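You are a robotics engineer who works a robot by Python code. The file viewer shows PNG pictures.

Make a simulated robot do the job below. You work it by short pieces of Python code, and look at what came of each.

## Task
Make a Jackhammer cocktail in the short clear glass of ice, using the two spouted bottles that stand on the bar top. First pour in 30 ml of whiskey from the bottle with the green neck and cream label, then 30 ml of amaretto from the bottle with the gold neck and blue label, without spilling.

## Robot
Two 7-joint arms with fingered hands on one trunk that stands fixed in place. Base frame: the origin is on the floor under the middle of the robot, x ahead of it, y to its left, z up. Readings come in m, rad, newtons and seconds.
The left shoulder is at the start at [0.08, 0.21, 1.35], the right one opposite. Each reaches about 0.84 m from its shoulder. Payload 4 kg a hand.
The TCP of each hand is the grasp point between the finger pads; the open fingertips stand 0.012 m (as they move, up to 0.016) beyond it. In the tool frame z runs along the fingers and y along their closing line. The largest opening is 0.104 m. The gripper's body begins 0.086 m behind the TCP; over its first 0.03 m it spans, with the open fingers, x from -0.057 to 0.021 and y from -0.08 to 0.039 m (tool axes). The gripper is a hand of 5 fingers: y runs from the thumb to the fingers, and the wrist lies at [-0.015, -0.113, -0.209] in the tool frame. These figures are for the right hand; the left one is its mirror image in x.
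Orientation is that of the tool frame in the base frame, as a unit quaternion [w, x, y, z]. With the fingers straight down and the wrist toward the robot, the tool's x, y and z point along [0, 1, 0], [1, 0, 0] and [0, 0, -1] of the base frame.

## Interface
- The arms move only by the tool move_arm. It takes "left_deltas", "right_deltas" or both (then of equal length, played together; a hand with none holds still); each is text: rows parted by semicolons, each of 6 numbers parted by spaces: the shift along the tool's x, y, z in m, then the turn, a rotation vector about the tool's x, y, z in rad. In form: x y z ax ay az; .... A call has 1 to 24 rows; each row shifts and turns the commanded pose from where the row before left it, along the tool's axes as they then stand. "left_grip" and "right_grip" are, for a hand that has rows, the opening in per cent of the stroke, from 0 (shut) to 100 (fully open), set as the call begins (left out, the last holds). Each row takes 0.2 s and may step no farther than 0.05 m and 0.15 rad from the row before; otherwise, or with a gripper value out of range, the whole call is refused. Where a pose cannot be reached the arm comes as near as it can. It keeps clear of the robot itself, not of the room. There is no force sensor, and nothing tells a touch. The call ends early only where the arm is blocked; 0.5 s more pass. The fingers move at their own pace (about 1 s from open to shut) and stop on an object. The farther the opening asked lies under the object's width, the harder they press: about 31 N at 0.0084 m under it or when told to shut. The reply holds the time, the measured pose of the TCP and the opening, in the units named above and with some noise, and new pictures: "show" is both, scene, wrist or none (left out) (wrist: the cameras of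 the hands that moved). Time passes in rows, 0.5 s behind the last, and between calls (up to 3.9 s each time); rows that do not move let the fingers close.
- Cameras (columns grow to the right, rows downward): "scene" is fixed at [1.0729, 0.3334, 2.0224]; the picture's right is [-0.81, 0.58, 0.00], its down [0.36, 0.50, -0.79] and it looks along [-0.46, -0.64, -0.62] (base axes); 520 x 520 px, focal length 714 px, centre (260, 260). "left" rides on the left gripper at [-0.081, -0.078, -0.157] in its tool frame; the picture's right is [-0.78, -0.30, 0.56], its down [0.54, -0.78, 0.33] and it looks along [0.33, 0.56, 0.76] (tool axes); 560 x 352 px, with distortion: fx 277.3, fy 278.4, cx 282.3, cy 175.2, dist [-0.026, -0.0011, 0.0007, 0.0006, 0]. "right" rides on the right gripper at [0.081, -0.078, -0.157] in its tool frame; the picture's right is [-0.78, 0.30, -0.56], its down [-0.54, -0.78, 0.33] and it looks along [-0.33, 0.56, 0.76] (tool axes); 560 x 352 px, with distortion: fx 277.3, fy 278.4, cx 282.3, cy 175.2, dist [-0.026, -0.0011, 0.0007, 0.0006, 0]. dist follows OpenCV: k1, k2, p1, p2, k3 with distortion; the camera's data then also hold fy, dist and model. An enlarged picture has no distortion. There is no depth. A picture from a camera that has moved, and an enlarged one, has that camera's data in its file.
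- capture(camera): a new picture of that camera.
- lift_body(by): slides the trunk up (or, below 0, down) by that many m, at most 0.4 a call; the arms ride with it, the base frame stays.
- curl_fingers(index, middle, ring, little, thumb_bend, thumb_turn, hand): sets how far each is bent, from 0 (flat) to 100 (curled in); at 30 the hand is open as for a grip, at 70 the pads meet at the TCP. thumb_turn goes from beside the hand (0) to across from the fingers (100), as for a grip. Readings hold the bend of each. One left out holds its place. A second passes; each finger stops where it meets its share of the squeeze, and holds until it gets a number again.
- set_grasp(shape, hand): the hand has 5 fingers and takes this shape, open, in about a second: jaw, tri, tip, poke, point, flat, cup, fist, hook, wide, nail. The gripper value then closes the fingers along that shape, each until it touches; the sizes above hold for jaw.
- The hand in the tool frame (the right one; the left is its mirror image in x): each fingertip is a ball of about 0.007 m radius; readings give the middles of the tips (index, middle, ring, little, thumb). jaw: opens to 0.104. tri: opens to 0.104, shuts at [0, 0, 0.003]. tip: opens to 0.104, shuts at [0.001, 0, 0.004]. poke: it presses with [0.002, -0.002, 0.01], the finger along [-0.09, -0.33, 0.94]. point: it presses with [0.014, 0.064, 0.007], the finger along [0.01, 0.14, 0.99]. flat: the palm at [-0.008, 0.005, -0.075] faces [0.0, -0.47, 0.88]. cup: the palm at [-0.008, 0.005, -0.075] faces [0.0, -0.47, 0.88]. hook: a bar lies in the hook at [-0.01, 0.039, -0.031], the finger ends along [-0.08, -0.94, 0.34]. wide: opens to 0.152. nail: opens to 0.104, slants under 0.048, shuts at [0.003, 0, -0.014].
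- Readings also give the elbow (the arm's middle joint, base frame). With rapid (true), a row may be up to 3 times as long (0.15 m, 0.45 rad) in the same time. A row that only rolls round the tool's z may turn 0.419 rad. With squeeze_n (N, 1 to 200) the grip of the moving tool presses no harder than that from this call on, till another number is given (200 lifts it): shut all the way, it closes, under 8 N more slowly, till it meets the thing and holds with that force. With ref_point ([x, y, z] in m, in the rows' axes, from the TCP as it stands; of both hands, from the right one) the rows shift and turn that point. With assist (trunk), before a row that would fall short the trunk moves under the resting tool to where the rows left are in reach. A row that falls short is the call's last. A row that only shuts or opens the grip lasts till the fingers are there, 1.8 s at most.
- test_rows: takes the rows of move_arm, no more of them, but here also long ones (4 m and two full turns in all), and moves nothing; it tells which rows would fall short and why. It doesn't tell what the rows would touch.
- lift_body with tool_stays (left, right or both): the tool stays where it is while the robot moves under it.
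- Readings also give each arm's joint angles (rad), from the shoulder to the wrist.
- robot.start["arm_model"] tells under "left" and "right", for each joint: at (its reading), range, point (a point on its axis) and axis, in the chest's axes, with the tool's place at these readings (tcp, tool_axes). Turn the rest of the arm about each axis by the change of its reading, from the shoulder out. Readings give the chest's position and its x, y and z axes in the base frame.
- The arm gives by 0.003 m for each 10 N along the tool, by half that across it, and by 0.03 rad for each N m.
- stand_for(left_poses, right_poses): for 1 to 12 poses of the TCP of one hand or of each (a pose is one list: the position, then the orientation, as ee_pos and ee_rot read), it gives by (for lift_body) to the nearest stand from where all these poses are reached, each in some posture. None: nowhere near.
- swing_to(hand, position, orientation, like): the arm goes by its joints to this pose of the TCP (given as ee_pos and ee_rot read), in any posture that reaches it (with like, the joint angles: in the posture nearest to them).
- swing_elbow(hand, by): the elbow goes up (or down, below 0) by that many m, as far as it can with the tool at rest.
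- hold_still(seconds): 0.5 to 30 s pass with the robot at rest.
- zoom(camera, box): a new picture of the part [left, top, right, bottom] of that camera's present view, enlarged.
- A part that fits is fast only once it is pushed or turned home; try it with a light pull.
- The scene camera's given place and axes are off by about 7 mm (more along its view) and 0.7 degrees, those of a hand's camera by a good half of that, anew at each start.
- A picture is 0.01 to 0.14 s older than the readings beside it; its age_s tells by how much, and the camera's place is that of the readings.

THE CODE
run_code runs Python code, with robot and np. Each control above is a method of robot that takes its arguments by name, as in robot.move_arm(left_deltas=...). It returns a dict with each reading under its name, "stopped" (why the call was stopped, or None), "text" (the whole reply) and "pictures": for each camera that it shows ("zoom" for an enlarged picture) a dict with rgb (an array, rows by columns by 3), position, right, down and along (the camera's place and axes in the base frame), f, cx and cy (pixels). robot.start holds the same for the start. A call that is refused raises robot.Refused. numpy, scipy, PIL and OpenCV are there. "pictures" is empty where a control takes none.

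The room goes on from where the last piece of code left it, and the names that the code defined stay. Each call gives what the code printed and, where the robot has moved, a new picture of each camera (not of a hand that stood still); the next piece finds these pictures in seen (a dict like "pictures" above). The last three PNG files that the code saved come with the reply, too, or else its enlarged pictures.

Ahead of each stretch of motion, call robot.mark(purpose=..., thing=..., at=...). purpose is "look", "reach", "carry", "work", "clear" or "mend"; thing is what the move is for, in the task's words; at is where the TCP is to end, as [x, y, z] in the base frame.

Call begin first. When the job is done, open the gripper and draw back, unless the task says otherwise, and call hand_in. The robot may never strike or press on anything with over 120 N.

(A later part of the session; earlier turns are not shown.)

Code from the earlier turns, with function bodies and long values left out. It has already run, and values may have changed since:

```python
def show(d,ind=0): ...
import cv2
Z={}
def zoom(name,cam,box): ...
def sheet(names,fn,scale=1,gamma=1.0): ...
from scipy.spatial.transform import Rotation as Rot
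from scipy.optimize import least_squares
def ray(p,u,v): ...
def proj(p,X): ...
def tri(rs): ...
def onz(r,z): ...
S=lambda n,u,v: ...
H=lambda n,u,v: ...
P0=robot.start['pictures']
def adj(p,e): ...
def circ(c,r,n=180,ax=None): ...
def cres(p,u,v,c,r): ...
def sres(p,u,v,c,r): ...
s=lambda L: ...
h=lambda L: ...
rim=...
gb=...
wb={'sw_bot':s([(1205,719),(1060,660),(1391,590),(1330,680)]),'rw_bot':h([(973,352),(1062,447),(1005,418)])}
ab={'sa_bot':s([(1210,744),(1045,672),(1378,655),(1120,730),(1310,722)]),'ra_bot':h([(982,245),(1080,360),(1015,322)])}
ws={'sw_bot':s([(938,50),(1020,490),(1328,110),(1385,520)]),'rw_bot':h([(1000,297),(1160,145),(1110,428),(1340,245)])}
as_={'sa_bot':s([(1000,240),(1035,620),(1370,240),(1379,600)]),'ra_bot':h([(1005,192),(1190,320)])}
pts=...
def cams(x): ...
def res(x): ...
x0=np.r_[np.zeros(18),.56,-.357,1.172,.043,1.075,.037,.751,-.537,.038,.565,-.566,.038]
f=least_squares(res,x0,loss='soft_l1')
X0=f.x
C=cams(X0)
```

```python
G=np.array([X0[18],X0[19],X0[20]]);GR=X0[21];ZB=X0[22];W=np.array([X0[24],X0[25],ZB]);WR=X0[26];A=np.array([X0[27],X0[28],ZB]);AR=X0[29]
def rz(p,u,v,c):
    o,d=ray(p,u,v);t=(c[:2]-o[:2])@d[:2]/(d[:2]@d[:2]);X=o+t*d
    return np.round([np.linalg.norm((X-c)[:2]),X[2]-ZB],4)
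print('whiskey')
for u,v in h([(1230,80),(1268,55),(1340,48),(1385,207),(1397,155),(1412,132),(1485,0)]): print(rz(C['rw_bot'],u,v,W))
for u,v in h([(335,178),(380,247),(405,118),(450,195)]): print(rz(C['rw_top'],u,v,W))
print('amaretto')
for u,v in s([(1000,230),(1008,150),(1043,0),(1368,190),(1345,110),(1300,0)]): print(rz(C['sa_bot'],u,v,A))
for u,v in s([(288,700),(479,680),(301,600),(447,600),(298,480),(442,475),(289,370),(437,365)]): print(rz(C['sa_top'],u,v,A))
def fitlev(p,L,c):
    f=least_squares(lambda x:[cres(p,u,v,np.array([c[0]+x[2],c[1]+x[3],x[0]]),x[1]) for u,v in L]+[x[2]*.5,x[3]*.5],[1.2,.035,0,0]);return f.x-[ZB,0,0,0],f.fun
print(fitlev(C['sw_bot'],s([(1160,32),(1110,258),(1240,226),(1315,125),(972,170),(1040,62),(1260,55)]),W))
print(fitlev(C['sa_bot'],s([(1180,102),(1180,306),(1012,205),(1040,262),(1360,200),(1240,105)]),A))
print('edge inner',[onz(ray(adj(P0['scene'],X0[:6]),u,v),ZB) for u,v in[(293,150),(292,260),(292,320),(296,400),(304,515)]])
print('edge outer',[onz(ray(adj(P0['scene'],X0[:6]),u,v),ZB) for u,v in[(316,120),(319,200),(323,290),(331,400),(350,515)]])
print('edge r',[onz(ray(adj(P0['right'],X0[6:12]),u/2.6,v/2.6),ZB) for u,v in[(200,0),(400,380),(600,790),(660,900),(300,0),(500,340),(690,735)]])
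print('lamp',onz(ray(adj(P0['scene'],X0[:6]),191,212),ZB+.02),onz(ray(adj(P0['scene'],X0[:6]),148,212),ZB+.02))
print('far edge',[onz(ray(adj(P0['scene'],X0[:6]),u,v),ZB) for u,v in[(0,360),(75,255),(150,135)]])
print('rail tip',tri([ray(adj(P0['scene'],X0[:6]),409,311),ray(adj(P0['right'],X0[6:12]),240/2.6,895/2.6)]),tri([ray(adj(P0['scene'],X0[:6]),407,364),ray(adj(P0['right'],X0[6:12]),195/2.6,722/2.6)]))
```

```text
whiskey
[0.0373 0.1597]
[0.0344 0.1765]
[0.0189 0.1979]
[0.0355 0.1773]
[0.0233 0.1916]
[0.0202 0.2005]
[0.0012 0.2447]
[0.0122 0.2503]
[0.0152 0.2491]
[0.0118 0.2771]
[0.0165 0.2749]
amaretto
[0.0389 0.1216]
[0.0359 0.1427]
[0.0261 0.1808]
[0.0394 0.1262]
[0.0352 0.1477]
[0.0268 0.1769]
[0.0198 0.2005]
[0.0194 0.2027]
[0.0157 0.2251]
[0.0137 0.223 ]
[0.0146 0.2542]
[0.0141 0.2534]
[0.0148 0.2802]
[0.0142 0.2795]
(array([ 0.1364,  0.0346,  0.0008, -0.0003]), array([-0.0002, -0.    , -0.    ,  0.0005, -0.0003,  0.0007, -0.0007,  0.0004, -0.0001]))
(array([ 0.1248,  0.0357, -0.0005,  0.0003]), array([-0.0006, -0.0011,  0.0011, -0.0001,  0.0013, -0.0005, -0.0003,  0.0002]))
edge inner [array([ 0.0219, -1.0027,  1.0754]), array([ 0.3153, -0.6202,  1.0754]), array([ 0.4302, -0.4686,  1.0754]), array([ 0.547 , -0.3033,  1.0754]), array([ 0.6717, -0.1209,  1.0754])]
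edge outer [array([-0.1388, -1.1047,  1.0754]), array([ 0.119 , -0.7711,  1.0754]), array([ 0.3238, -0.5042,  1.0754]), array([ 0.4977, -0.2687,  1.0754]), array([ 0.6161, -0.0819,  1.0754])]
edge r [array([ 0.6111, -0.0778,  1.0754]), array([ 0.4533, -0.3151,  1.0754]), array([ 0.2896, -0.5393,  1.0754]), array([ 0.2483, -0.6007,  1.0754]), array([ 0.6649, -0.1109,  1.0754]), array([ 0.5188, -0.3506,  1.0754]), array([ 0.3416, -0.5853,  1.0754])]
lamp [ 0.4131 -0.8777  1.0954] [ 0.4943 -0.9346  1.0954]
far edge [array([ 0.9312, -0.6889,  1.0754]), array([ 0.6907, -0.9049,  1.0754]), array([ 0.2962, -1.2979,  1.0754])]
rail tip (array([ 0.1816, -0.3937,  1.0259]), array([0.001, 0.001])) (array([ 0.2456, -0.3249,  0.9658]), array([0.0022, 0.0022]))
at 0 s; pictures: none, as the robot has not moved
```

```python
def q2R(q): return Rot.from_quat([q[1],q[2],q[3],q[0]]).as_matrix()
def R2q(R): x,y,z,w=Rot.from_matrix(R).as_quat();return [w,x,y,z]
def T(R,p): M=np.eye(4);M[:3,:3]=R;M[:3,3]=p;return M
def pose(r,hand='right'): return T(q2R(r[hand+'_ee_rot']),r[hand+'_ee_pos'])
AM=robot.start['arm_model']
def rodr(a,t):
    K=np.array([[0,-a[2],a[1]],[a[2],0,-a[0]],[-a[1],a[0],0]]);return np.eye(3)+np.sin(t)*K+(1-np.cos(t))*K@K
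def chest(r): return T(np.array(r['chest axes']).T,r['chest position'])
CH0=chest(robot.start)
def fk(q,CH=None,hand='right'):
    m=AM[hand];M=(CH0 if CH is None else CH).copy();P=[];Ax=[]
    for i in range(7):
        a=np.array(m['axis'][i]);a/=np.linalg.norm(a);p=np.array(m['point'][i])
        P.append(M[:3,:3]@p+M[:3,3]);Ax.append(M[:3,:3]@a)
        R=rodr(a,q[i]-m['at'][i]);M=M@T(R,p-R@p)
    U,_,V=np.linalg.svd(np.array(m['tool_axes']).T)
    return M@T(U@V,m['tcp']),np.array(P),np.array(Ax)
q0=np.array(robot.start['right_joint angles']);T0=pose(robot.start)
M,P,Ax=fk(q0);print(M,P,Ax,sep='\n');print(np.linalg.norm(P[3]-P[1]),np.linalg.norm(P[5]-P[3]))
def totool(X,Tt=T0): return (np.linalg.inv(Tt)@np.r_[X,1])[:3]
def onx(r,x,Tt=T0):
    o,d=r;o=totool(o,Tt);d=Tt[:3,:3].T@d;return o+d*(x-o[0])/d[0]
ca=adj(Z['arm'],X0[:6]);cr=adj(P0['right'],X0[6:12])
print('scene: index')
for u,v in [(212,500),(183,583),(160,628),(148,660)]: print(onx(ray(ca,u/1.5,v/1.5),0.008))
print('scene: thumb')
for u,v in [(310,450),(310,505),(315,550),(320,585)]: print(onx(ray(ca,u/1.5,v/1.5),0.0))
print('scene: wrist, flange, palm')
for u,v in [(435,140),(335,305),(280,385)]: print(onx(ray(ca,u/1.5,v/1.5),-0.015))
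print('hand cam: thumb')
for u,v in [(635,830),(690,785),(810,710),(980,570)]: print(onx(ray(cr,u/2.6,v/2.6),0.0))
print('hand cam: index')
for u,v in [(765,405),(790,385),(835,368),(930,350)]: print(onx(ray(cr,u/2.6,v/2.6),0.008))
print(proj(cr,[(T0@np.r_[t,1])[:3] for t in robot.start['right_fingertips']])*2.6)
print(proj(ca,[(T0@np.r_[t,1])[:3] for t in robot.start['right_fingertips']])*1.5)
print(proj(ca,P)*1.5, 'px/m',ca['f']*1.5/((P[5]-ca['position'])@ca['along']))
print(robot.test_rows(right_deltas='0 0 0.02 0 0 0'))
```

```text
[[ 0.      1.      0.0017  0.3089]
 [ 1.     -0.     -0.0017 -0.4337]
 [-0.0017  0.0017 -1.      1.3584]
 [ 0.      0.      0.      1.    ]]
[[ 0.0802 -0.2095  1.4195]
 [ 0.0803 -0.2095  1.3495]
 [ 0.0754 -0.2991  1.3423]
 [ 0.0547 -0.5062  1.308 ]
 [ 0.0989 -0.4743  1.3895]
 [ 0.1951 -0.4484  1.5675]
 [ 0.2373 -0.4485  1.5117]]
[[-0.     -0.     -1.    ]
 [-0.9985  0.0542 -0.    ]
 [-0.0541 -0.9954 -0.0797]
 [-0.8803  0.0098  0.4744]
 [ 0.4717  0.1268  0.8726]
 [ 0.1096 -0.9904  0.0846]
 [ 0.6032 -0.0014 -0.7976]]
0.3006665959355468 0.30059375546334505
scene: index
[ 0.008   0.0212 -0.0773]
[ 0.008   0.0351 -0.0371]
[ 0.008   0.0475 -0.0164]
[ 0.008   0.0536 -0.0006]
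scene: thumb
[ 0.     -0.0485 -0.0786]
[ 0.     -0.0531 -0.0469]
[ 0.     -0.0605 -0.019 ]
[ 0.     -0.0673  0.0036]
scene: wrist, flange, palm
[-0.015  -0.1227 -0.2112]
[-0.015  -0.0694 -0.1425]
[-0.015  -0.0386 -0.1098]
hand cam: thumb
[ 0.     -0.0628  0.0084]
[ 0.     -0.0526 -0.0098]
[ 0.     -0.0386 -0.0454]
[ 0.     -0.0176 -0.0821]
hand cam: index
[0.008  0.0581 0.0027]
[ 0.008   0.0598 -0.0093]
[ 0.008   0.0533 -0.0317]
[ 0.008   0.0365 -0.0686]
[[768.1567 410.3659]
 [809.0446 439.3484]
 [856.8669 461.5194]
 [931.7841 472.1273]
 [651.5079 812.5746]]
[[138.4164 667.8931]
 [114.2331 653.5879]
 [ 90.7952 631.9548]
 [ 77.9426 584.0031]
 [309.2544 588.0088]]
[[936.8587 565.8707]
 [898.3384 692.6866]
 [751.5191 621.0682]
 [470.1002 503.068 ]
 [478.1091 416.0308]
 [431.0781 147.6092]
 [350.4317 281.5207]] px/m 2144.597883618865
{'stopped': None, 'text': 'every row is in reach\nright fingertips at the last pose, as now bent (base frame): [[0.368, -0.429, 1.335], [0.369, -0.446, 1.334], [0.369, -0.463, 1.338], [0.367, -0.478, 1.357], [0.251, -0.435, 1.336]]', 'every row is in reach': '', 'right fingertips at the last pose, as now bent (base frame)': [[0.368, -0.429, 1.335], [0.369, -0.446, 1.334], [0.369, -0.463, 1.338], [0.367, -0.478, 1.357], [0.251, -0.435, 1.336]], 'pictures': {}}
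at 0 s; pictures: scene
```

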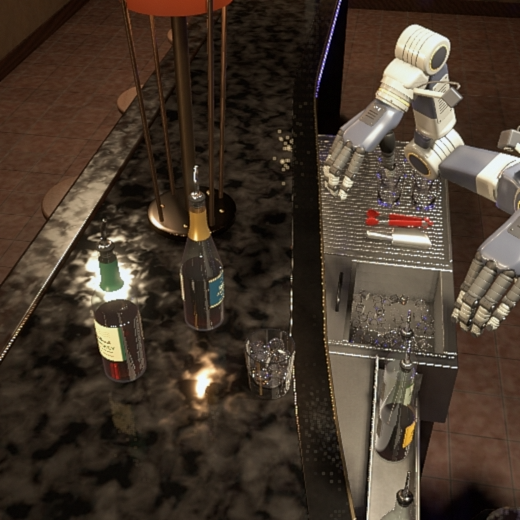

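```python
LIM=np.array(AM['right']['range'])
def ik(Tt,qs,CH=None,hand='right',w=0.02,qref=None):
    def r(q):
        M,P,_=fk(q,CH,hand)
        return np.r_[(M[:3,3]-Tt[:3,3])*10,Rot.from_matrix(M[:3,:3]@Tt[:3,:3].T).as_rotvec()*2,w*(q-(qs if qref is None else qref))]
    f=least_squares(r,np.clip(qs,LIM[:,0]+.011,LIM[:,1]-.011),bounds=(LIM[:,0]+.01,LIM[:,1]-.01),xtol=1e-5,ftol=1e-5)
    return f.x,np.linalg.norm(f.fun[:3])/10,np.linalg.norm(f.fun[3:6])/2
def seg(a,b,ra,rb,n):
    return [list(np.array(a)*(1-t)+np.array(b)*t)+[ra*(1-t)+rb*t] for t in np.linspace(0,1,n)]
FING=[]
for x,dz in((.006,0),(-.011,0),(-.028,-.003),(-.044,-.018)):
    FING+=seg([x,.034,-.072+dz/2],[x,.055,-.033+dz],.013,.012,4)+seg([x,.055,-.033+dz],[x,.059,.003+dz],.012,.008,4)
FING+=seg([0,-.03,-.082],[0,-.045,-.046],.018,.012,3)+seg([0,-.045,-.046],[0,-.06,.002],.012,.008,4)
BODY=[]
for x in(.002,-.018,-.038): BODY+=seg([x,.022,-.087],[x*.6-.006,-.045,-.125],.018,.026,4)
BODY+=seg([-.015,-.06,-.138],[-.015,-.092,-.18],.033,.042,3)+seg([.02,-.075,-.15],[.083,-.08,-.16],.015,.027,3)
FING=np.array(FING);BODY=np.array(BODY)
def tf(Tt,S): return np.c_[S[:,:3]@Tt[:3,:3].T+Tt[:3,3],S[:,3]]
def armS(q,CH=None,hand='right'):
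    M,P,Ax=fk(q,CH,hand)
    return np.array(seg(P[5]-.015*Ax[5],P[5]+.015*Ax[5],.044,.044,3)+seg(P[5],P[3],.042,.052,9)+seg(P[3],P[1],.052,.06,6))
PW=np.array([[0,.0375],[.165,.0375],[.18,.034],[.198,.02],[.21,.016],[.28,.016],[.285,.006],[.33,.016]])
PA=np.array([[0,.039],[.125,.039],[.145,.0355],[.18,.026],[.2,.02],[.225,.015],[.283,.016],[.288,.006],[.335,.016]])
PG=np.array([[0,.035],[.03,.039],[.096,.0428]])
def dprof(S,c,PR):
    zz=np.linspace(0,PR[-1,0],60);rr=np.interp(zz,PR[:,0],PR[:,1])
    d=np.hypot(S[:,0]-c[0],S[:,1]-c[1])[:,None]-rr[None]
    dz=S[:,2][:,None]-ZB-zz[None]
    D=np.where(d>0,np.hypot(d,dz),np.where(np.abs(dz)<.003,d,np.abs(dz)))
    return (D.min(1)-S[:,3]).min()
NB=np.array([.81,-.586]);EB=NB@[.4533,-.3151]
def dbar(S):
    u=EB-S[:,:2]@NB;dz=S[:,2]-ZB
    return (np.where(u<0,dz,np.where(dz>0,np.hypot(u,dz),u))-S[:,3]).min()
def gpose(c,hgt,psi,pitch=0,depth=.012,yoff=0,roll=0):
    psi,pitch,roll=np.radians([psi,pitch,roll])
    z=np.array([np.cos(psi),np.sin(psi),0]);x=np.array([0,0,1.]);y=np.cross(z,x)
    R=np.c_[x,y,z]@rodr([0,1,0],-pitch)@rodr([0,0,1],roll)
    return T(R,np.array([c[0],c[1],ZB+hgt])+R@[0,-yoff,depth])
CH=CH0.copy()
qg=np.array([.6,1.4,0,.8,0,0,0])
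for pitch in(0,8,15):
  for psi in(-20,-10,0,5,10,15):
    Tt=gpose(W,.125,psi,pitch)
    q,e,er=ik(Tt,q0,CH,w=.005);Sb=np.r_[tf(Tt,BODY),tf(Tt,FING)];Sa=armS(q,CH)
    print(pitch,psi,np.round([e,er],3),'hand A,G',np.round([dprof(Sb,A,PA),dprof(Sb,G,PG)],3),'arm',np.round([dprof(Sa,A,PA),dprof(Sa,G,PG),dbar(Sa)],3),np.round(q,2),np.round(fk(q,CH)[1][3],2))
```

```text
0 -20 [0.007 0.059] hand A,G [ 0.057 -0.009] arm [ 0.122 -0.029  0.064] [ 0.25  1.    0.15  0.61 -1.57 -0.65  2.99] [ 0.32 -0.27  1.17]
0 -10 [0.002 0.017] hand A,G [ 0.051 -0.01 ] arm [ 0.093 -0.04   0.051] [ 0.3   0.94  0.16  0.68 -1.56 -0.42  2.99] [ 0.3  -0.27  1.16]
0 0 [0. 0.] hand A,G [0.038 0.008] arm [ 0.061 -0.021  0.046] [ 0.54  0.92 -0.31  0.72 -1.18 -0.31  2.99] [ 0.27 -0.33  1.15]
0 5 [0. 0.] hand A,G [0.024 0.021] arm [ 0.045 -0.007  0.051] [ 0.24  0.96  0.63  0.73  0.93 -0.09  0.14] [ 0.31 -0.25  1.16]
0 10 [0. 0.] hand A,G [0.01  0.035] arm [0.026 0.014 0.047] [ 0.4   0.92  0.28  0.71  0.98 -0.12  0.37] [ 0.29 -0.29  1.15]
0 15 [0. 0.] hand A,G [-0.005  0.051] arm [0.01  0.038 0.047] [ 0.63  0.94 -0.28  0.68  1.42 -0.08  0.37] [ 0.26 -0.35  1.16]
8 -20 [0. 0.] hand A,G [0.054 0.005] arm [ 0.127 -0.017  0.079] [ 0.48  1.11 -0.74  0.56 -0.8  -0.89  2.99] [ 0.31 -0.34  1.2 ]
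8 -10 [0. 0.] hand A,G [0.048 0.005] arm [ 0.096 -0.017  0.079] [ 0.67  1.12 -1.06  0.72 -0.54 -0.76  2.99] [ 0.28 -0.39  1.21]
8 0 [0. 0.] hand A,G [0.037 0.019] arm [ 0.058 -0.01   0.058] [ 0.55  0.94 -0.31  0.78 -0.7  -0.4   2.44] [ 0.27 -0.33  1.16]
8 5 [0. 0.] hand A,G [0.024 0.03 ] arm [0.042 0.006 0.081] [ 0.13  1.07  0.96  0.79  0.18 -0.23  0.49] [ 0.34 -0.23  1.2 ]
8 10 [0. 0.] hand A,G [0.01  0.043] arm [0.023 0.02  0.063] [ 0.32  0.96  0.47  0.77  0.29 -0.27  0.81] [ 0.31 -0.28  1.16]
8 15 [0. 0.] hand A,G [-0.005  0.057] arm [0.006 0.041 0.058] [ 0.51  0.95  0.09  0.74  0.59 -0.29  0.83] [ 0.28 -0.32  1.16]
15 -20 [0. 0.] hand A,G [0.052 0.024] arm [0.126 0.007 0.103] [ 0.57  1.26 -1.24  0.59 -0.24 -0.99  2.94] [ 0.31 -0.38  1.25]
15 -10 [0. 0.] hand A,G [0.046 0.024] arm [0.097 0.007 0.099] [ 0.66  1.14 -0.98  0.74 -0.39 -0.8   2.73] [ 0.28 -0.39  1.21]
15 0 [0. 0.] hand A,G [0.036 0.033] arm [0.061 0.013 0.074] [ 0.6   0.99 -0.47  0.8  -0.43 -0.54  2.24] [ 0.27 -0.35  1.17]
15 5 [0. 0.] hand A,G [0.028 0.042] arm [0.041 0.024 0.068] [ 0.46  0.95 -0.01  0.81 -0.28 -0.42  1.7 ] [ 0.29 -0.31  1.16]
15 10 [0. 0.] hand A,G [0.014 0.054] arm [0.025 0.035 0.069] [ 0.47  0.96  0.08  0.8   0.02 -0.4   1.32] [ 0.29 -0.31  1.16]
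15 15 [0. 0.] hand A,G [-0.     0.066] arm [0.009 0.051 0.07 ] [ 0.56  0.98 -0.07  0.77  0.34 -0.4   1.13] [ 0.28 -0.34  1.17]
at 0 s; pictures: none, as the robot has not moved
```

```python
from scipy.interpolate import CubicSpline, PchipInterpolator
from scipy.spatial.transform import RotationSpline
def dist(a,b): return np.linalg.norm(a[:3,3]-b[:3,3]),np.linalg.norm(Rot.from_matrix(a[:3,:3].T@b[:3,:3]).as_rotvec())
def dense(keys,n=300):
    u=np.r_[0,np.cumsum([max(dist(a,b)[0]/.04,dist(a,b)[1]/.14,1e-3) for a,b in zip(keys,keys[1:])])]
    ps=PchipInterpolator(u,[k[:3,3] for k in keys]);rs=RotationSpline(u,Rot.from_matrix([k[:3,:3] for k in keys]))
    uu=np.linspace(0,u[-1],n);return [T(R,p) for R,p in zip(rs(uu).as_matrix(),ps(uu))]
def timed(D,v=.04,w=.135,ein=1.5,eout=2.):
    s=np.r_[0,np.cumsum([max(dist(a,b)[0]/v,dist(a,b)[1]/w,1e-9) for a,b in zip(D,D[1:])])]
    N=int(np.ceil(s[-1]+ein/2+eout/2));t=np.linspace(0,N,2001)
    vel=np.minimum(1,np.minimum(t/max(ein,1e-6),(N-t)/max(eout,1e-6)));c=np.cumsum(vel);c=c/c[-1]*s[-1]
    out=[]
    for k in range(1,N+1):
        sk=np.interp(k,t,c);i=min(np.searchsorted(s,sk,side='right')-1,len(D)-2);f=min(1,(sk-s[i])/(s[i+1]-s[i]))
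        a,b=D[i],D[i+1];out.append(T(a[:3,:3]@Rot.from_rotvec(f*Rot.from_matrix(a[:3,:3].T@b[:3,:3]).as_rotvec()).as_matrix(),a[:3,3]*(1-f)+b[:3,3]*f))
    return out
def rows(Tc,L):
    o=[]
    for b in L:
        d=np.linalg.inv(Tc)@b;o.append(' '.join('%.5f'%v for v in np.r_[d[:3,3],Rot.from_matrix(d[:3,:3]).as_rotvec()]));Tc=b
    return '; '.join(o)
def simpath(L,q,CH,held=None,obs=('A','G','W'),pr=True):
    O={'A':(A,PA),'G':(G,PG),'W':(W,PW)};worst={}
    for i,Tt in enumerate(L):
        q,e,er=ik(Tt,q,CH,w=.02);Sb=np.r_[tf(Tt,BODY),tf(Tt,FING)];Sa=armS(q,CH)
        o={}
        for k in obs:
            o['h'+k]=dprof(Sb,*O[k]);o['a'+k]=dprof(Sa,*O[k])
            if held is not None: o['b'+k]=dprof(tf(Tt,held),*O[k])
        o['bar']=dbar(np.r_[Sb,Sa])
        if held is not None: o['bbar']=dbar(tf(Tt,held))
        for k,v in o.items(): worst[k]=min(worst.get(k,9),v)
        if pr: print(i,np.round(Tt[:3,3],3),'err %.3f %.2f'%(e,er),' '.join('%s %d'%(k,v*1000) for k,v in o.items() if v<.06),np.round(q,2),np.round(fk(q,CH)[1][3],2))
    return q,{k:round(v,3) for k,v in worst.items()}
TGW=gpose(W,.135,6,12,depth=.014)
K1=gpose([.57,-.425],.225,-14,22,depth=0)
K2=gpose(W,.20,-12,14,depth=-.075,yoff=.012)
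K3=gpose(W,.16,-2,12,depth=-.022)
LA=timed(dense([T0,K1,K2]));LB=timed(dense([K2,K3,TGW]),v=.022,w=.08)
q1,wst=simpath(LA,q0,CH0);print(wst);q2,wst=simpath(LB,q1,CH0);print(wst)
print(robot.test_rows(right_deltas=rows(T0,LA))['text'])
```

```text
0 [ 0.313 -0.436  1.355] err 0.000 0.00  [ 1.63  1.47 -0.5   1.8   1.62 -1.98  0.16] [ 0.05 -0.51  1.3 ]
1 [ 0.319 -0.434  1.351] err 0.000 0.00  [ 1.64  1.43 -0.49  1.85  1.58 -1.93  0.25] [ 0.05 -0.5   1.29]
2 [ 0.326 -0.433  1.347] err 0.000 0.00  [ 1.66  1.38 -0.49  1.91  1.53 -1.89  0.36] [ 0.05 -0.5   1.27]
3 [ 0.334 -0.431  1.343] err 0.000 0.00  [ 1.66  1.33 -0.49  1.97  1.47 -1.84  0.47] [ 0.04 -0.49  1.26]
4 [ 0.344 -0.43   1.34 ] err 0.000 0.00  [ 1.67  1.29 -0.5   2.02  1.4  -1.81  0.58] [ 0.04 -0.49  1.25]
5 [ 0.354 -0.429  1.336] err 0.000 0.00  [ 1.66  1.24 -0.52  2.08  1.32 -1.77  0.7 ] [ 0.05 -0.49  1.24]
6 [ 0.364 -0.428  1.333] err 0.000 0.00  [ 1.65  1.2  -0.54  2.14  1.22 -1.74  0.83] [ 0.05 -0.48  1.23]
7 [ 0.376 -0.428  1.33 ] err 0.000 0.00  [ 1.62  1.17 -0.58  2.19  1.1  -1.72  0.96] [ 0.06 -0.48  1.22]
8 [ 0.389 -0.427  1.327] err 0.000 0.00  [ 1.59  1.14 -0.62  2.23  0.97 -1.71  1.1 ] [ 0.06 -0.47  1.21]
9 [ 0.402 -0.427  1.324] err 0.000 0.00  [ 1.54  1.11 -0.67  2.26  0.82 -1.71  1.25] [ 0.08 -0.47  1.2 ]
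10 [ 0.417 -0.426  1.321] err 0.000 0.00  [ 1.48  1.08 -0.74  2.28  0.66 -1.73  1.39] [ 0.09 -0.47  1.2 ]
11 [ 0.433 -0.426  1.318] err 0.000 0.00  [ 1.41  1.06 -0.8   2.28  0.49 -1.74  1.54] [ 0.11 -0.46  1.19]
12 [ 0.451 -0.426  1.315] err 0.000 0.00  [ 1.32  1.04 -0.87  2.26  0.32 -1.77  1.69] [ 0.13 -0.46  1.19]
13 [ 0.471 -0.425  1.312] err 0.000 0.00  [ 1.23  1.03 -0.92  2.21  0.16 -1.79  1.83] [ 0.15 -0.45  1.18]
14 [ 0.495 -0.425  1.309] err 0.000 0.00  [ 1.14  1.02 -0.96  2.13  0.02 -1.8   1.98] [ 0.17 -0.44  1.18]
15 [ 0.525 -0.425  1.305] err 0.000 0.00  [ 1.03  1.01 -0.99  2.02 -0.11 -1.79  2.13] [ 0.19 -0.43  1.18]
16 [ 0.563 -0.425  1.301] err 0.000 0.00  [ 0.93  1.02 -1.    1.88 -0.21 -1.74  2.27] [ 0.22 -0.42  1.18]
17 [ 0.598 -0.436  1.298] err 0.000 0.00 hA 47 [ 0.89  1.02 -1.    1.74 -0.24 -1.61  2.35] [ 0.22 -0.42  1.18]
18 [ 0.628 -0.46   1.296] err 0.000 0.00 hA 28 [ 0.89  1.04 -0.99  1.61 -0.24 -1.46  2.39] [ 0.23 -0.42  1.19]
19 [ 0.656 -0.486  1.295] err 0.000 0.00 hA 11 [ 0.88  1.07 -0.98  1.47 -0.24 -1.32  2.43] [ 0.23 -0.42  1.2 ]
20 [ 0.677 -0.505  1.294] err 0.000 0.00 hA 9 hW 55 [ 0.87  1.1  -0.97  1.35 -0.24 -1.21  2.46] [ 0.24 -0.42  1.2 ]
21 [ 0.685 -0.511  1.294] err 0.000 0.00 hA 11 hW 51 [ 0.86  1.11 -0.97  1.31 -0.25 -1.18  2.47] [ 0.24 -0.42  1.21]
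{'hA': np.float64(0.01), 'aA': np.float64(0.157), 'hG': np.float64(0.104), 'aG': np.float64(0.102), 'hW': np.float64(0.051), 'aW': np.float64(0.236), 'bar': np.float64(0.115)}
0 [ 0.688 -0.514  1.289] err 0.000 0.00 hA 9 hW 46 [ 0.87  1.1  -0.97  1.3  -0.24 -1.14  2.47] [ 0.24 -0.42  1.2 ]
1 [ 0.698 -0.523  1.277] err 0.000 0.00 hA 6 hW 36 [ 0.88  1.09 -0.97  1.24 -0.24 -1.03  2.48] [ 0.23 -0.42  1.2 ]
2 [ 0.71  -0.531  1.263] err 0.000 0.00 hA 7 hW 27 [ 0.88  1.09 -0.98  1.17 -0.24 -0.92  2.5 ] [ 0.23 -0.42  1.2 ]
3 [ 0.723 -0.536  1.249] err 0.000 0.00 hA 12 aG 51 hW 20 [ 0.88  1.08 -0.98  1.09 -0.24 -0.81  2.52] [ 0.23 -0.42  1.2 ]
4 [ 0.737 -0.537  1.234] err 0.000 0.00 hA 17 hG 53 aG 37 hW 14 [ 0.86  1.09 -0.99  1.01 -0.24 -0.69  2.53] [ 0.24 -0.42  1.2 ]
5 [ 0.752 -0.537  1.221] err 0.000 0.00 hA 23 hG 47 aG 27 hW 10 [ 0.84  1.1  -1.    0.92 -0.22 -0.57  2.53] [ 0.24 -0.42  1.2 ]
6 [ 0.763 -0.537  1.211] err 0.000 0.00 hA 27 aA 48 hG 45 aG 22 hW 5 [ 0.82  1.11 -1.    0.84 -0.21 -0.48  2.53] [ 0.25 -0.41  1.21]
7 [ 0.767 -0.536  1.207] err 0.000 0.00 hA 25 aA 44 hG 45 aG 20 hW 4 [ 0.81  1.12 -1.    0.81 -0.2  -0.45  2.53] [ 0.25 -0.41  1.21]
{'hA': np.float64(0.006), 'aA': np.float64(0.045), 'hG': np.float64(0.045), 'aG': np.float64(0.021), 'hW': np.float64(0.004), 'aW': np.float64(0.143), 'bar': np.float64(0.084)}
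every row is in reach
right fingertips at the last pose, as now bent (base frame): [[0.676, -0.567, 1.301], [0.672, -0.568, 1.284], [0.665, -0.566, 1.269], [0.644, -0.559, 1.259], [0.698, -0.452, 1.295]]
at 0 s; pictures: scene
```

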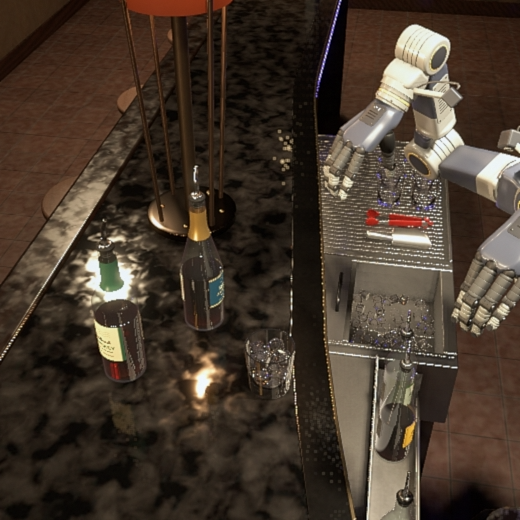

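```python
HS=np.r_[BODY,FING,[[-.015,-.114,-.209,.052]]]
def clr(Tt): 
    S=tf(Tt,HS);return dprof(S,A,PA),dprof(S,G,PG),dprof(S,W,PW)
def keysW(x):
    return [T0,gpose([x[0],x[1]],x[2],x[3]*100,x[4]*100,depth=0),gpose(W,x[5],x[6]*100,x[7]*100,depth=-.06,yoff=x[8]),gpose(W,x[9],x[10]*100,12,depth=x[11]),TGW]
xi=np.array([.58,-.42,.24,-.2,.22, .21,-.22,.14,0, .17,-.08,-.012])
def rr(x):
    k=keysW(x);D=dense(k[:3],40)[20:]+dense(k[2:],16);c=np.array([clr(t) for t in D])
    tw=np.clip(np.array([dist(t,TGW)[0] for t in D])*.4+.003,0,.025)
    return np.r_[np.maximum(0,.03-c[:,0])*100,np.maximum(0,.03-c[:,1])*100,np.maximum(0,tw-c[:,2])*200,(x-xi)*[3,3,6,1,2,6,1,3,10,6,1,10]]
f=least_squares(rr,xi,diff_step=None,max_nfev=25);print(f.x,f.cost)
kW=keysW(f.x)
LA=timed(dense(kW[:3]));LB=timed(dense(kW[2:]),v=.022,w=.1)
q1,wst=simpath(LA,q0,CH0);print(wst);q2,wst=simpath(LB,q1,CH0);print(wst)
print(robot.test_rows(right_deltas=rows(T0,LA[1::2]+LB))['text'])
```

```text
[ 0.583  -0.4174  0.2418 -0.1999  0.2202  0.2331 -0.2748  0.1485 -0.0032  0.147  -0.0394 -0.0038] 3.277154396281072
0 [ 0.313 -0.435  1.355] err 0.000 0.00  [ 1.63  1.47 -0.5   1.8   1.62 -1.98  0.16] [ 0.05 -0.51  1.3 ]
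1 [ 0.32  -0.433  1.35 ] err 0.000 0.00  [ 1.64  1.42 -0.5   1.86  1.58 -1.93  0.26] [ 0.05 -0.5   1.29]
2 [ 0.329 -0.43   1.346] err 0.000 0.00  [ 1.65  1.37 -0.49  1.92  1.52 -1.88  0.38] [ 0.05 -0.5   1.27]
3 [ 0.339 -0.428  1.342] err 0.000 0.00  [ 1.66  1.33 -0.5   1.98  1.46 -1.84  0.49] [ 0.05 -0.49  1.26]
4 [ 0.349 -0.426  1.338] err 0.000 0.00  [ 1.65  1.28 -0.51  2.04  1.38 -1.8   0.61] [ 0.05 -0.49  1.25]
5 [ 0.36  -0.424  1.335] err 0.000 0.00  [ 1.64  1.24 -0.53  2.1   1.29 -1.76  0.74] [ 0.05 -0.49  1.24]
6 [ 0.372 -0.423  1.332] err 0.000 0.00  [ 1.62  1.2  -0.56  2.15  1.18 -1.73  0.88] [ 0.06 -0.48  1.23]
7 [ 0.385 -0.422  1.33 ] err 0.000 0.00  [ 1.59  1.17 -0.6   2.2   1.06 -1.72  1.02] [ 0.06 -0.48  1.22]
8 [ 0.399 -0.421  1.328] err 0.000 0.00  [ 1.55  1.14 -0.65  2.23  0.92 -1.71  1.17] [ 0.07 -0.48  1.21]
9 [ 0.414 -0.42   1.325] err 0.000 0.00  [ 1.49  1.12 -0.7   2.26  0.77 -1.72  1.32] [ 0.09 -0.47  1.2 ]
10 [ 0.43  -0.419  1.324] err 0.000 0.00  [ 1.43  1.1  -0.76  2.27  0.6  -1.74  1.47] [ 0.1  -0.47  1.2 ]
11 [ 0.448 -0.419  1.322] err 0.000 0.00  [ 1.34  1.08 -0.83  2.26  0.43 -1.76  1.63] [ 0.12 -0.47  1.2 ]
12 [ 0.467 -0.418  1.32 ] err 0.000 0.00  [ 1.25  1.08 -0.89  2.22  0.27 -1.8   1.78] [ 0.15 -0.46  1.2 ]
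13 [ 0.488 -0.418  1.319] err 0.000 0.00  [ 1.15  1.07 -0.94  2.16  0.12 -1.83  1.92] [ 0.17 -0.45  1.2 ]
14 [ 0.513 -0.418  1.318] err 0.000 0.00  [ 1.05  1.08 -0.98  2.06 -0.02 -1.86  2.07] [ 0.2  -0.44  1.2 ]
15 [ 0.542 -0.417  1.317] err 0.000 0.00  [ 0.93  1.09 -1.    1.93 -0.14 -1.87  2.21] [ 0.22 -0.43  1.2 ]
16 [ 0.58  -0.417  1.317] err 0.000 0.00  [ 0.81  1.12 -1.01  1.75 -0.23 -1.85  2.36] [ 0.25 -0.41  1.21]
17 [ 0.616 -0.432  1.318] err 0.000 0.00  [ 0.74  1.16 -1.    1.57 -0.28 -1.77  2.45] [ 0.27 -0.4   1.22]
18 [ 0.645 -0.459  1.32 ] err 0.000 0.00 hA 46 [ 0.72  1.19 -0.99  1.41 -0.29 -1.66  2.5 ] [ 0.28 -0.4   1.23]
19 [ 0.672 -0.487  1.322] err 0.000 0.00 hA 36 [ 0.69  1.23 -0.98  1.24 -0.3  -1.55  2.55] [ 0.29 -0.4   1.24]
20 [ 0.693 -0.507  1.323] err 0.000 0.00 hA 33 [ 0.65  1.27 -0.97  1.09 -0.31 -1.46  2.59] [ 0.3  -0.39  1.25]
21 [ 0.7   -0.514  1.324] err 0.000 0.00 hA 35 hW 55 [ 0.64  1.29 -0.97  1.04 -0.31 -1.43  2.61] [ 0.3  -0.39  1.26]
{'hA': np.float64(0.034), 'aA': np.float64(0.182), 'hG': np.float64(0.122), 'aG': np.float64(0.115), 'hW': np.float64(0.056), 'aW': np.float64(0.226), 'bar': np.float64(0.119)}
0 [ 0.703 -0.516  1.317] err 0.000 0.00 hA 34 hW 54 [ 0.65  1.27 -0.97  1.04 -0.31 -1.4   2.62] [ 0.3  -0.39  1.25]
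1 [ 0.71  -0.521  1.3  ] err 0.000 0.00 hA 32 hW 41 [ 0.68  1.24 -0.99  1.04 -0.31 -1.31  2.63] [ 0.29 -0.4   1.24]
2 [ 0.718 -0.526  1.28 ] err 0.000 0.00 hA 29 hW 30 [ 0.71  1.2  -1.    1.03 -0.31 -1.2   2.65] [ 0.28 -0.4   1.23]
3 [ 0.726 -0.531  1.261] err 0.000 0.00 hA 25 hW 21 [ 0.75  1.17 -1.02  1.01 -0.32 -1.08  2.67] [ 0.27 -0.41  1.22]
4 [ 0.736 -0.535  1.242] err 0.000 0.00 hA 26 hG 54 aG 43 hW 16 [ 0.78  1.14 -1.04  0.98 -0.32 -0.93  2.68] [ 0.26 -0.41  1.22]
5 [ 0.747 -0.538  1.226] err 0.000 0.00 hA 28 hG 41 aG 25 hW 11 [ 0.8   1.13 -1.05  0.93 -0.31 -0.77  2.68] [ 0.25 -0.41  1.21]
6 [ 0.757 -0.537  1.215] err 0.000 0.00 hA 29 hG 39 aG 17 hW 8 [ 0.82  1.13 -1.07  0.87 -0.27 -0.61  2.66] [ 0.25 -0.42  1.21]
7 [ 0.765 -0.537  1.209] err 0.000 0.00 hA 28 aA 50 hG 42 aG 19 hW 5 [ 0.83  1.14 -1.09  0.82 -0.22 -0.49  2.63] [ 0.25 -0.42  1.22]
8 [ 0.767 -0.536  1.207] err 0.000 0.00 hA 25 aA 45 hG 45 aG 21 hW 4 [ 0.83  1.15 -1.1   0.81 -0.19 -0.45  2.62] [ 0.25 -0.42  1.22]
{'hA': np.float64(0.026), 'aA': np.float64(0.045), 'hG': np.float64(0.039), 'aG': np.float64(0.018), 'hW': np.float64(0.004), 'aW': np.float64(0.142), 'bar': np.float64(0.084)}
every row is in reach
right fingertips at the last pose, as now bent (base frame): [[0.776, -0.593, 1.215], [0.774, -0.594, 1.199], [0.767, -0.595, 1.183], [0.745, -0.595, 1.172], [0.762, -0.476, 1.209]]
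at 0 s; pictures: scene
```

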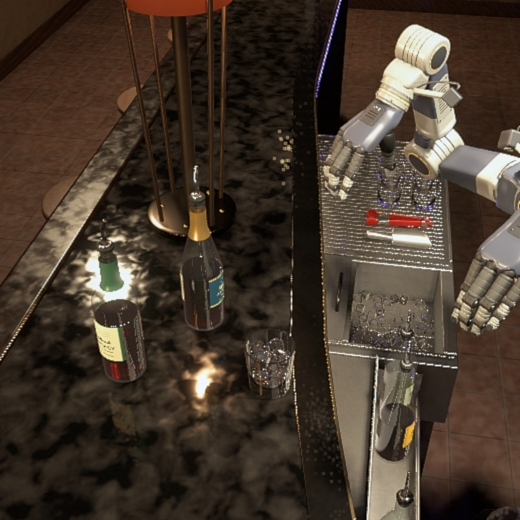

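```python
def Rz(a): return rodr([0,0,1],np.radians(a))
def Ry(a): return rodr([0,1,0],np.radians(a))
BW=T(Rz(106.5),W);BA=T(Rz(229),A)
TIPW=np.array([.0105,0,.3285]);TIPA=np.array([.012,0,.3335])
def botS(PR): 
    zz=np.r_[np.linspace(.03,.27,13),.29,.31];return np.array([[0,0,z,np.interp(z,PR[:,0],PR[:,1]) if z<.28 else .008] for z in zz]+[[.03*np.cos(a),.03*np.sin(a),.008,.009] for a in np.linspace(0,6.28,9)[:-1]])
def bpose(tip,th,phi,sig,TIP):
    R=Rz(phi)@Ry(th)@Rz(sig);return T(R,np.array(tip)-R@TIP)
def jet(B,bend=25): return B[:3,:3]@[np.sin(np.radians(bend)),0,np.cos(np.radians(bend))]
BinT=np.linalg.inv(TGW)@BW;heldW=tf(BinT,botS(PW))
CHu=CH0.copy();CHu[2,3]+=.10
for CHx in(CH0,CHu):
 for phi in(45,55):
  for sig in(35,50,65):
    L=[bpose(G+[-.012,-.012,dz],th,phi,sig,TIPW)@np.linalg.inv(BinT) for th,dz in((40,.17),(60,.1),(75,.05),(88,.022),(100,.02),(112,.02))]
    q,wst=simpath(L,q2,CHx,heldW,obs=('A','G'),pr=False)
    M,P,_=fk(q,CHx);print(phi,sig,np.round(dist(M,L[-1]),3),{k:float(v) for k,v in wst.items()},np.round(q,2),np.round(P[3],2),np.round(P[5],2))
print('amaretto')
for psi in(-25,-5,15):
  TGA=gpose(A,.112,psi,5,depth=.012);BinTA=np.linalg.inv(TGA)@BA;heldA=tf(BinTA,botS(PA))
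  qa,wst=simpath([TGA],q2,CHu,pr=False);print(psi,{k:float(v) for k,v in wst.items()},np.round(qa,2),np.round(fk(qa,CHu)[1][3],2))
  for phi in(-70,-95,-120):
   for sig in(-40,-20,0):
    L=[bpose(G+[0,.015,dz],th,phi,sig,TIPA)@np.linalg.inv(BinTA) for th,dz in((20,.21),(40,.17),(60,.1),(75,.05),(88,.022),(100,.02),(112,.02))]
    q,wst=simpath(L,qa,CHu,heldA,obs=('G',),pr=False)
    M,P,_=fk(q,CHu);print('  ',phi,sig,np.round(dist(M,L[-1]),3),{k:float(v) for k,v in wst.items()},np.round(q,2),np.round(P[3],2),np.round(P[5],2))
```

```text
45 35 [0. 0.] {'hA': 0.068, 'aA': 0.283, 'bA': 0.07, 'hG': 0.053, 'aG': 0.154, 'bG': 0.022, 'bar': 0.036, 'bbar': -0.002} [ 1.32  0.13 -0.84  2.11 -0.84 -0.52  0.28] [ 0.07 -0.24  1.05] [ 0.28 -0.33  1.24]
45 50 [0. 0.] {'hA': 0.051, 'aA': 0.285, 'bA': 0.068, 'hG': 0.057, 'aG': 0.186, 'bG': 0.02, 'bar': 0.039, 'bbar': -0.004} [ 1.47  1.68 -1.89  2.14 -0.09 -1.62  1.39] [ 0.09 -0.51  1.39] [ 0.3  -0.32  1.29]
45 65 [0. 0.] {'hA': 0.039, 'aA': 0.274, 'bA': 0.066, 'hG': 0.064, 'aG': 0.211, 'bG': 0.018, 'bar': 0.045, 'bbar': -0.004} [ 1.37  1.99 -1.87  2.07  0.47 -1.54  1.46] [ 0.12 -0.48  1.48] [ 0.33 -0.32  1.34]
55 35 [0. 0.] {'hA': 0.038, 'aA': 0.26, 'bA': 0.044, 'hG': 0.053, 'aG': 0.162, 'bG': 0.022, 'bar': 0.036, 'bbar': -0.002} [ 1.67  1.53 -2.01  2.03 -0.69 -1.25  1.6 ] [ 0.03 -0.51  1.35] [ 0.28 -0.38  1.24]
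55 50 [0. 0.] {'hA': 0.024, 'aA': 0.258, 'bA': 0.042, 'hG': 0.057, 'aG': 0.189, 'bG': 0.02, 'bar': 0.039, 'bbar': -0.004} [ 1.57  1.77 -1.95  2.08 -0.17 -1.29  1.51] [ 0.06 -0.5   1.42] [ 0.3  -0.36  1.29]
55 65 [0. 0.] {'hA': 0.014, 'aA': 0.246, 'bA': 0.041, 'hG': 0.065, 'aG': 0.211, 'bG': 0.018, 'bar': 0.045, 'bbar': -0.004} [ 1.41  2.15 -2.03  2.03  0.39 -1.18  1.58] [ 0.1  -0.46  1.52] [ 0.32 -0.36  1.34]
45 35 [0.    0.001] {'hA': 0.068, 'aA': 0.285, 'bA': 0.07, 'hG': 0.053, 'aG': 0.158, 'bG': 0.022, 'bar': 0.036, 'bbar': -0.002} [ 1.18 -0.13 -0.59  1.9  -1.86 -0.25  1.25] [ 0.05 -0.16  1.15] [ 0.28 -0.33  1.24]
45 50 [0. 0.] {'hA': 0.051, 'aA': 0.284, 'bA': 0.068, 'hG': 0.057, 'aG': 0.181, 'bG': 0.02, 'bar': 0.039, 'bbar': -0.004} [ 0.98  0.01 -0.54  1.99 -0.96 -0.63  0.33] [ 0.06 -0.2   1.15] [ 0.3  -0.32  1.29]
45 65 [0. 0.] {'hA': 0.039, 'aA': 0.274, 'bA': 0.066, 'hG': 0.064, 'aG': 0.199, 'bG': 0.018, 'bar': 0.045, 'bbar': -0.004} [ 1.09  0.27 -0.78  2.   -0.72 -1.15  0.19] [ 0.1  -0.27  1.16] [ 0.33 -0.32  1.34]
55 35 [0.    0.004] {'hA': 0.038, 'aA': 0.26, 'bA': 0.044, 'hG': 0.053, 'aG': 0.16, 'bG': 0.022, 'bar': 0.036, 'bbar': -0.002} [ 0.26 -0.02  0.42  1.83 -2.85 -0.03  2.38] [ 0.06 -0.2   1.15] [ 0.28 -0.38  1.24]
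55 50 [0. 0.] {'hA': 0.024, 'aA': 0.256, 'bA': 0.042, 'hG': 0.057, 'aG': 0.182, 'bG': 0.02, 'bar': 0.039, 'bbar': -0.004} [ 1.18  0.08 -0.6   1.94 -0.46 -0.45 -0.05] [ 0.07 -0.22  1.15] [ 0.3  -0.36  1.29]
55 65 [0. 0.] {'hA': 0.014, 'aA': 0.247, 'bA': 0.041, 'hG': 0.065, 'aG': 0.201, 'bG': 0.018, 'bar': 0.045, 'bbar': -0.004} [ 1.52  0.52 -1.23  1.95 -0.41 -1.07  0.27] [ 0.07 -0.35  1.19] [ 0.32 -0.36  1.34]
amaretto
-25 {'hA': 0.003, 'aA': 0.144, 'hG': 0.042, 'aG': 0.044, 'hW': 0.104, 'aW': 0.272, 'bar': 0.056} [ 0.72  0.41 -0.4   1.2  -1.29 -0.74  2.99] [ 0.15 -0.28  1.17]
   -70 -40 [0.014 0.113] {'hG': -0.01, 'aG': 0.218, 'bG': 0.017, 'bar': 0.033, 'bbar': -0.016} [ 0.06  0.55  0.15  1.9   0.66 -2.    2.99] [ 0.22 -0.22  1.18] [ 0.39 -0.27  1.42]
   -70 -20 [0.    0.001] {'hG': -0.007, 'aG': 0.199, 'bG': 0.018, 'bar': 0.026, 'bbar': -0.015} [-0.05  0.36  0.3   2.08  0.66 -1.76  2.99] [ 0.17 -0.2   1.16] [ 0.34 -0.26  1.4 ]
   -70 0 [0. 0.] {'hG': -0.011, 'aG': 0.178, 'bG': 0.019, 'bar': 0.022, 'bbar': -0.015} [ 0.79  0.01 -0.6   2.16  0.79 -1.15  2.86] [ 0.06 -0.21  1.15] [ 0.3  -0.25  1.33]
   -95 -40 [0. 0.] {'hG': -0.009, 'aG': 0.221, 'bG': 0.017, 'bar': 0.021, 'bbar': -0.016} [-0.78  1.17  1.18  1.69 -0.53 -1.75  2.72] [ 0.26 -0.    1.33] [ 0.45 -0.2   1.45]
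   -95 -20 [0. 0.] {'hG': -0.006, 'aG': 0.205, 'bG': 0.019, 'bar': 0.015, 'bbar': -0.015} [-0.98  0.88  1.21  1.89 -0.23 -1.4   2.83] [ 0.19 -0.01  1.25] [ 0.39 -0.18  1.4 ]
   -95 0 [0. 0.] {'hG': -0.01, 'aG': 0.182, 'bG': 0.02, 'bar': 0.012, 'bbar': -0.015} [-1.27  0.59  1.35  1.93 -0.05 -0.86  2.96] [ 0.11 -0.05  1.2 ] [ 0.36 -0.15  1.33]
   -120 -40 [0. 0.] {'hG': -0.01, 'aG': 0.215, 'bG': 0.015, 'bar': 0.019, 'bbar': -0.016} [-0.7   1.91  2.    1.36 -1.44 -0.78  2.87] [ 0.28 -0.01  1.56] [ 0.52 -0.17  1.45]
   -120 -20 [0. 0.] {'hG': -0.008, 'aG': 0.204, 'bG': 0.017, 'bar': 0.014, 'bbar': -0.015} [-0.92  1.73  1.92  1.5  -0.98 -0.44  2.66] [0.24 0.04 1.5 ] [ 0.48 -0.12  1.4 ]
   -120 0 [0. 0.] {'hG': -0.01, 'aG': 0.184, 'bG': 0.018, 'bar': 0.007, 'bbar': -0.015} [-1.09  1.35  1.74  1.46 -0.72 -0.16  2.85] [0.2  0.06 1.39] [ 0.46 -0.08  1.33]
-5 {'hA': 0.003, 'aA': 0.144, 'hG': 0.106, 'aG': 0.113, 'hW': 0.124, 'aW': 0.304, 'bar': 0.056} [ 1.25  0.44 -0.9   1.27 -1.03 -0.33  2.91] [ 0.1  -0.33  1.17]
   -70 -40 [0.    0.001] {'hG': -0.009, 'aG': 0.195, 'bG': 0.017, 'bar': 0.024, 'bbar': -0.016} [-0.05  0.36  0.29  2.07  0.66 -1.75  2.99] [ 0.17 -0.2   1.16] [ 0.34 -0.26  1.4 ]
   -70 -20 [0. 0.] {'hG': -0.011, 'aG': 0.174, 'bG': 0.018, 'bar': 0.021, 'bbar': -0.015} [ 1.33  0.04 -1.17  2.15  0.79 -1.12  2.89] [ 0.06 -0.22  1.15] [ 0.3  -0.25  1.33]
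   -70 0 [0. 0.] {'hG': -0.014, 'aG': 0.145, 'bG': 0.019, 'bar': 0.016, 'bbar': -0.015} [ 1.54  0.84 -2.13  2.06  2.12  0.34  2.04] [ 0.07 -0.44  1.26] [ 0.28 -0.22  1.26]
   -95 -40 [0. 0.] {'hG': -0.008, 'aG': 0.201, 'bG': 0.017, 'bar': 0.013, 'bbar': -0.016} [-0.97  0.87  1.2   1.88 -0.22 -1.39  2.83] [ 0.19 -0.01  1.25] [ 0.4  -0.18  1.4 ]
   -95 -20 [0. 0.] {'hG': -0.011, 'aG': 0.179, 'bG': 0.019, 'bar': 0.01, 'bbar': -0.015} [-1.25  0.59  1.33  1.92 -0.05 -0.85  2.96] [ 0.11 -0.05  1.2 ] [ 0.36 -0.15  1.33]
   -95 0 [0. 0.] {'hG': -0.011, 'aG': 0.151, 'bG': 0.02, 'bar': 0.003, 'bbar': -0.015} [ 1.64 -0.48 -1.62  1.78  0.   -0.23  2.99] [ 0.07 -0.07  1.18] [ 0.36 -0.12  1.26]
   -120 -40 [0. 0.] {'hG': -0.011, 'aG': 0.2, 'bG': 0.015, 'bar': 0.013, 'bbar': -0.016} [-0.91  1.72  1.93  1.48 -0.98 -0.44  2.66] [0.25 0.04 1.5 ] [ 0.48 -0.12  1.4 ]
   -120 -20 [0. 0.] {'hG': -0.012, 'aG': 0.18, 'bG': 0.017, 'bar': 0.007, 'bbar': -0.015} [-1.07  1.35  1.73  1.45 -0.72 -0.16  2.85] [0.2  0.06 1.39] [ 0.47 -0.08  1.33]
   -120 0 [0. 0.] {'hG': -0.012, 'aG': 0.155, 'bG': 0.018, 'bar': 0.003, 'bbar': -0.015} [-1.06  1.22  1.8   1.25 -0.78  0.37  2.99] [0.2  0.05 1.35] [ 0.47 -0.05  1.26]
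15 {'hA': 0.003, 'aA': 0.145, 'hG': 0.101, 'aG': 0.173, 'hW': 0.132, 'aW': 0.324, 'bar': 0.058} [ 1.51  0.67 -1.22  1.16 -0.33  0.09  2.46] [ 0.07 -0.39  1.21]
   -70 -40 [0.001 0.005] {'hG': -0.013, 'aG': 0.168, 'bG': 0.017, 'bar': 0.019, 'bbar': -0.016} [ 1.86 -0.19 -1.59  2.14  0.72 -1.25  2.71] [ 0.08 -0.15  1.15] [ 0.3  -0.25  1.33]
   -70 -20 [0. 0.] {'hG': -0.015, 'aG': 0.14, 'bG': 0.018, 'bar': 0.016, 'bbar': -0.015} [ 1.51  0.84 -2.12  2.05  2.13  0.35  2.04] [ 0.08 -0.44  1.26] [ 0.28 -0.22  1.26]
   -70 0 [0. 0.] {'hG': -0.026, 'aG': 0.111, 'bG': 0.019, 'bar': 0.011, 'bbar': -0.015} [ 1.86  0.42 -2.3   1.83  0.78  0.41  2.97] [ 0.03 -0.33  1.18] [ 0.29 -0.19  1.19]
   -95 -40 [0. 0.] {'hG': -0.013, 'aG': 0.173, 'bG': 0.017, 'bar': 0.008, 'bbar': -0.016} [ 1.86 -0.8  -1.63  1.9  -0.01 -0.84  2.68] [0.12 0.   1.24] [ 0.37 -0.15  1.33]
   -95 -20 [0. 0.] {'hG': -0.013, 'aG': 0.146, 'bG': 0.019, 'bar': 0.002, 'bbar': -0.015} [ 1.67 -0.48 -1.65  1.76  0.01 -0.22  2.99] [ 0.07 -0.07  1.18] [ 0.36 -0.12  1.26]
   -95 0 [0. 0.] {'hG': -0.022, 'aG': 0.117, 'bG': 0.02, 'bar': -0.005, 'bbar': -0.015} [ 0.4   0.24 -0.95  1.49  1.32  0.73  2.2 ] [ 0.13 -0.25  1.16] [ 0.38 -0.09  1.19]
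   -120 -40 [0. 0.] {'hG': -0.015, 'aG': 0.176, 'bG': 0.015, 'bar': 0.005, 'bbar': -0.016} [-1.06  1.34  1.73  1.43 -0.72 -0.16  2.85] [0.21 0.06 1.38] [ 0.47 -0.08  1.33]
   -120 -20 [0.049 0.073] {'hG': -0.014, 'aG': 0.167, 'bG': 0.017, 'bar': 0.002, 'bbar': -0.015} [ 1.86 -0.94 -1.57  1.48  0.47  0.17  2.07] [0.13 0.03 1.27] [ 0.42 -0.05  1.27]
   -120 0 [0. 0.] {'hG': -0.021, 'aG': 0.123, 'bG': 0.018, 'bar': -0.005, 'bbar': -0.015} [-0.15  0.66 -0.5   0.87  1.47  1.18  2.16] [ 0.25 -0.19  1.2 ] [ 0.51 -0.04  1.19]
at 0 s; pictures: none, as the robot has not moved
```

```python
TC=T0.copy();LOG=[]
def state(r):
    global Q,CH,TM,RR
    RR=r;Q=np.array(r['right_joint angles']);CH=chest(r);TM=pose(r)
    print('t',r['time'],'stopped',r['stopped'],'pos',np.round(TM[:3,3],4),'off cmd (tool)',np.round((np.linalg.inv(TC)@TM)[:3,3],4),np.round(Rot.from_matrix(TC[:3,:3].T@TM[:3,:3]).as_rotvec(),3),'w',r['right_gripper_width'])
    print('  q',Q,'elbow',r['right_elbow'],'chest',r['chest position'],'bend',r['right_bend'])
def go(L,**k):
    global TC
    r=robot.move_arm(right_deltas=rows(TC,L),**k);TC=L[-1].copy();state(r);LOG.append(r);return r
robot.mark(purpose='reach',thing='whiskey bottle (green neck, cream label)',at=[float(v) for v in TGW[:3,3]])
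r=go(LA);print(r['text'])
```

```text
t 5.7 stopped None pos [ 0.6981 -0.5118  1.3263] off cmd (tool) [ 0.0016 -0.0009 -0.0034] [ 0.003  0.004 -0.003] w 0.1037
  q [ 0.667  1.306 -1.025  1.073 -0.269 -1.461  2.634] elbow [0.2936, -0.4012, 1.2616] chest [0.0048, -0.0025, 1.3507] bend [30.0, 30.0, 30.0, 30.0, 30.0, 97.0]
time: 5.7
left_ee_pos: [0.4234, -0.0682, 1.4041]
left_ee_rot: [-0.002, 0.707, 0.708, -0.001]
left_gripper_width: 0.1035
left_shape: jaw
left_bend: [30.0, 30.0, 30.0, 30.0, 30.0, 97.0]
left_fingertips: [[-0.0059, 0.0584, 0.0024], [0.0109, 0.0584, 0.0039], [0.0284, 0.0595, 0.0009], [0.0427, 0.0564, -0.019], [-0.0003, -0.0588, 0.0018]]
left_joint angles: [-0.056, 2.051, -1.112, 1.389, 1.295, -2.016, 1.337]
left_elbow: [0.3518, 0.2128, 1.4821]
right_ee_pos: [0.6981, -0.5118, 1.3263]
right_ee_rot: [0.145, 0.769, -0.186, 0.594]
right_gripper_width: 0.1037
right_shape: jaw
right_bend: [30.0, 30.0, 30.0, 30.0, 30.0, 97.0]
right_fingertips: [[0.006, 0.0577, 0.0034], [-0.0113, 0.0584, 0.004], [-0.0285, 0.0593, 0.0001], [-0.0431, 0.0568, -0.0191], [0.0006, -0.059, 0.0021]]
right_joint angles: [0.667, 1.306, -1.025, 1.073, -0.269, -1.461, 2.634]
right_elbow: [0.2936, -0.4012, 1.2616]
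right joints allow a turn about the tool's z of: [2.618, -2.443]
trunk travel left (down, up): [-0.725, 0.115]
chest position: [0.0048, -0.0025, 1.3507]
chest axes: [[1.0, 0.0, -0.003], [0.0, 1.0, 0.0012], [0.003, -0.0012, 1.0]]
at 6 s; pictures: scene, right
```

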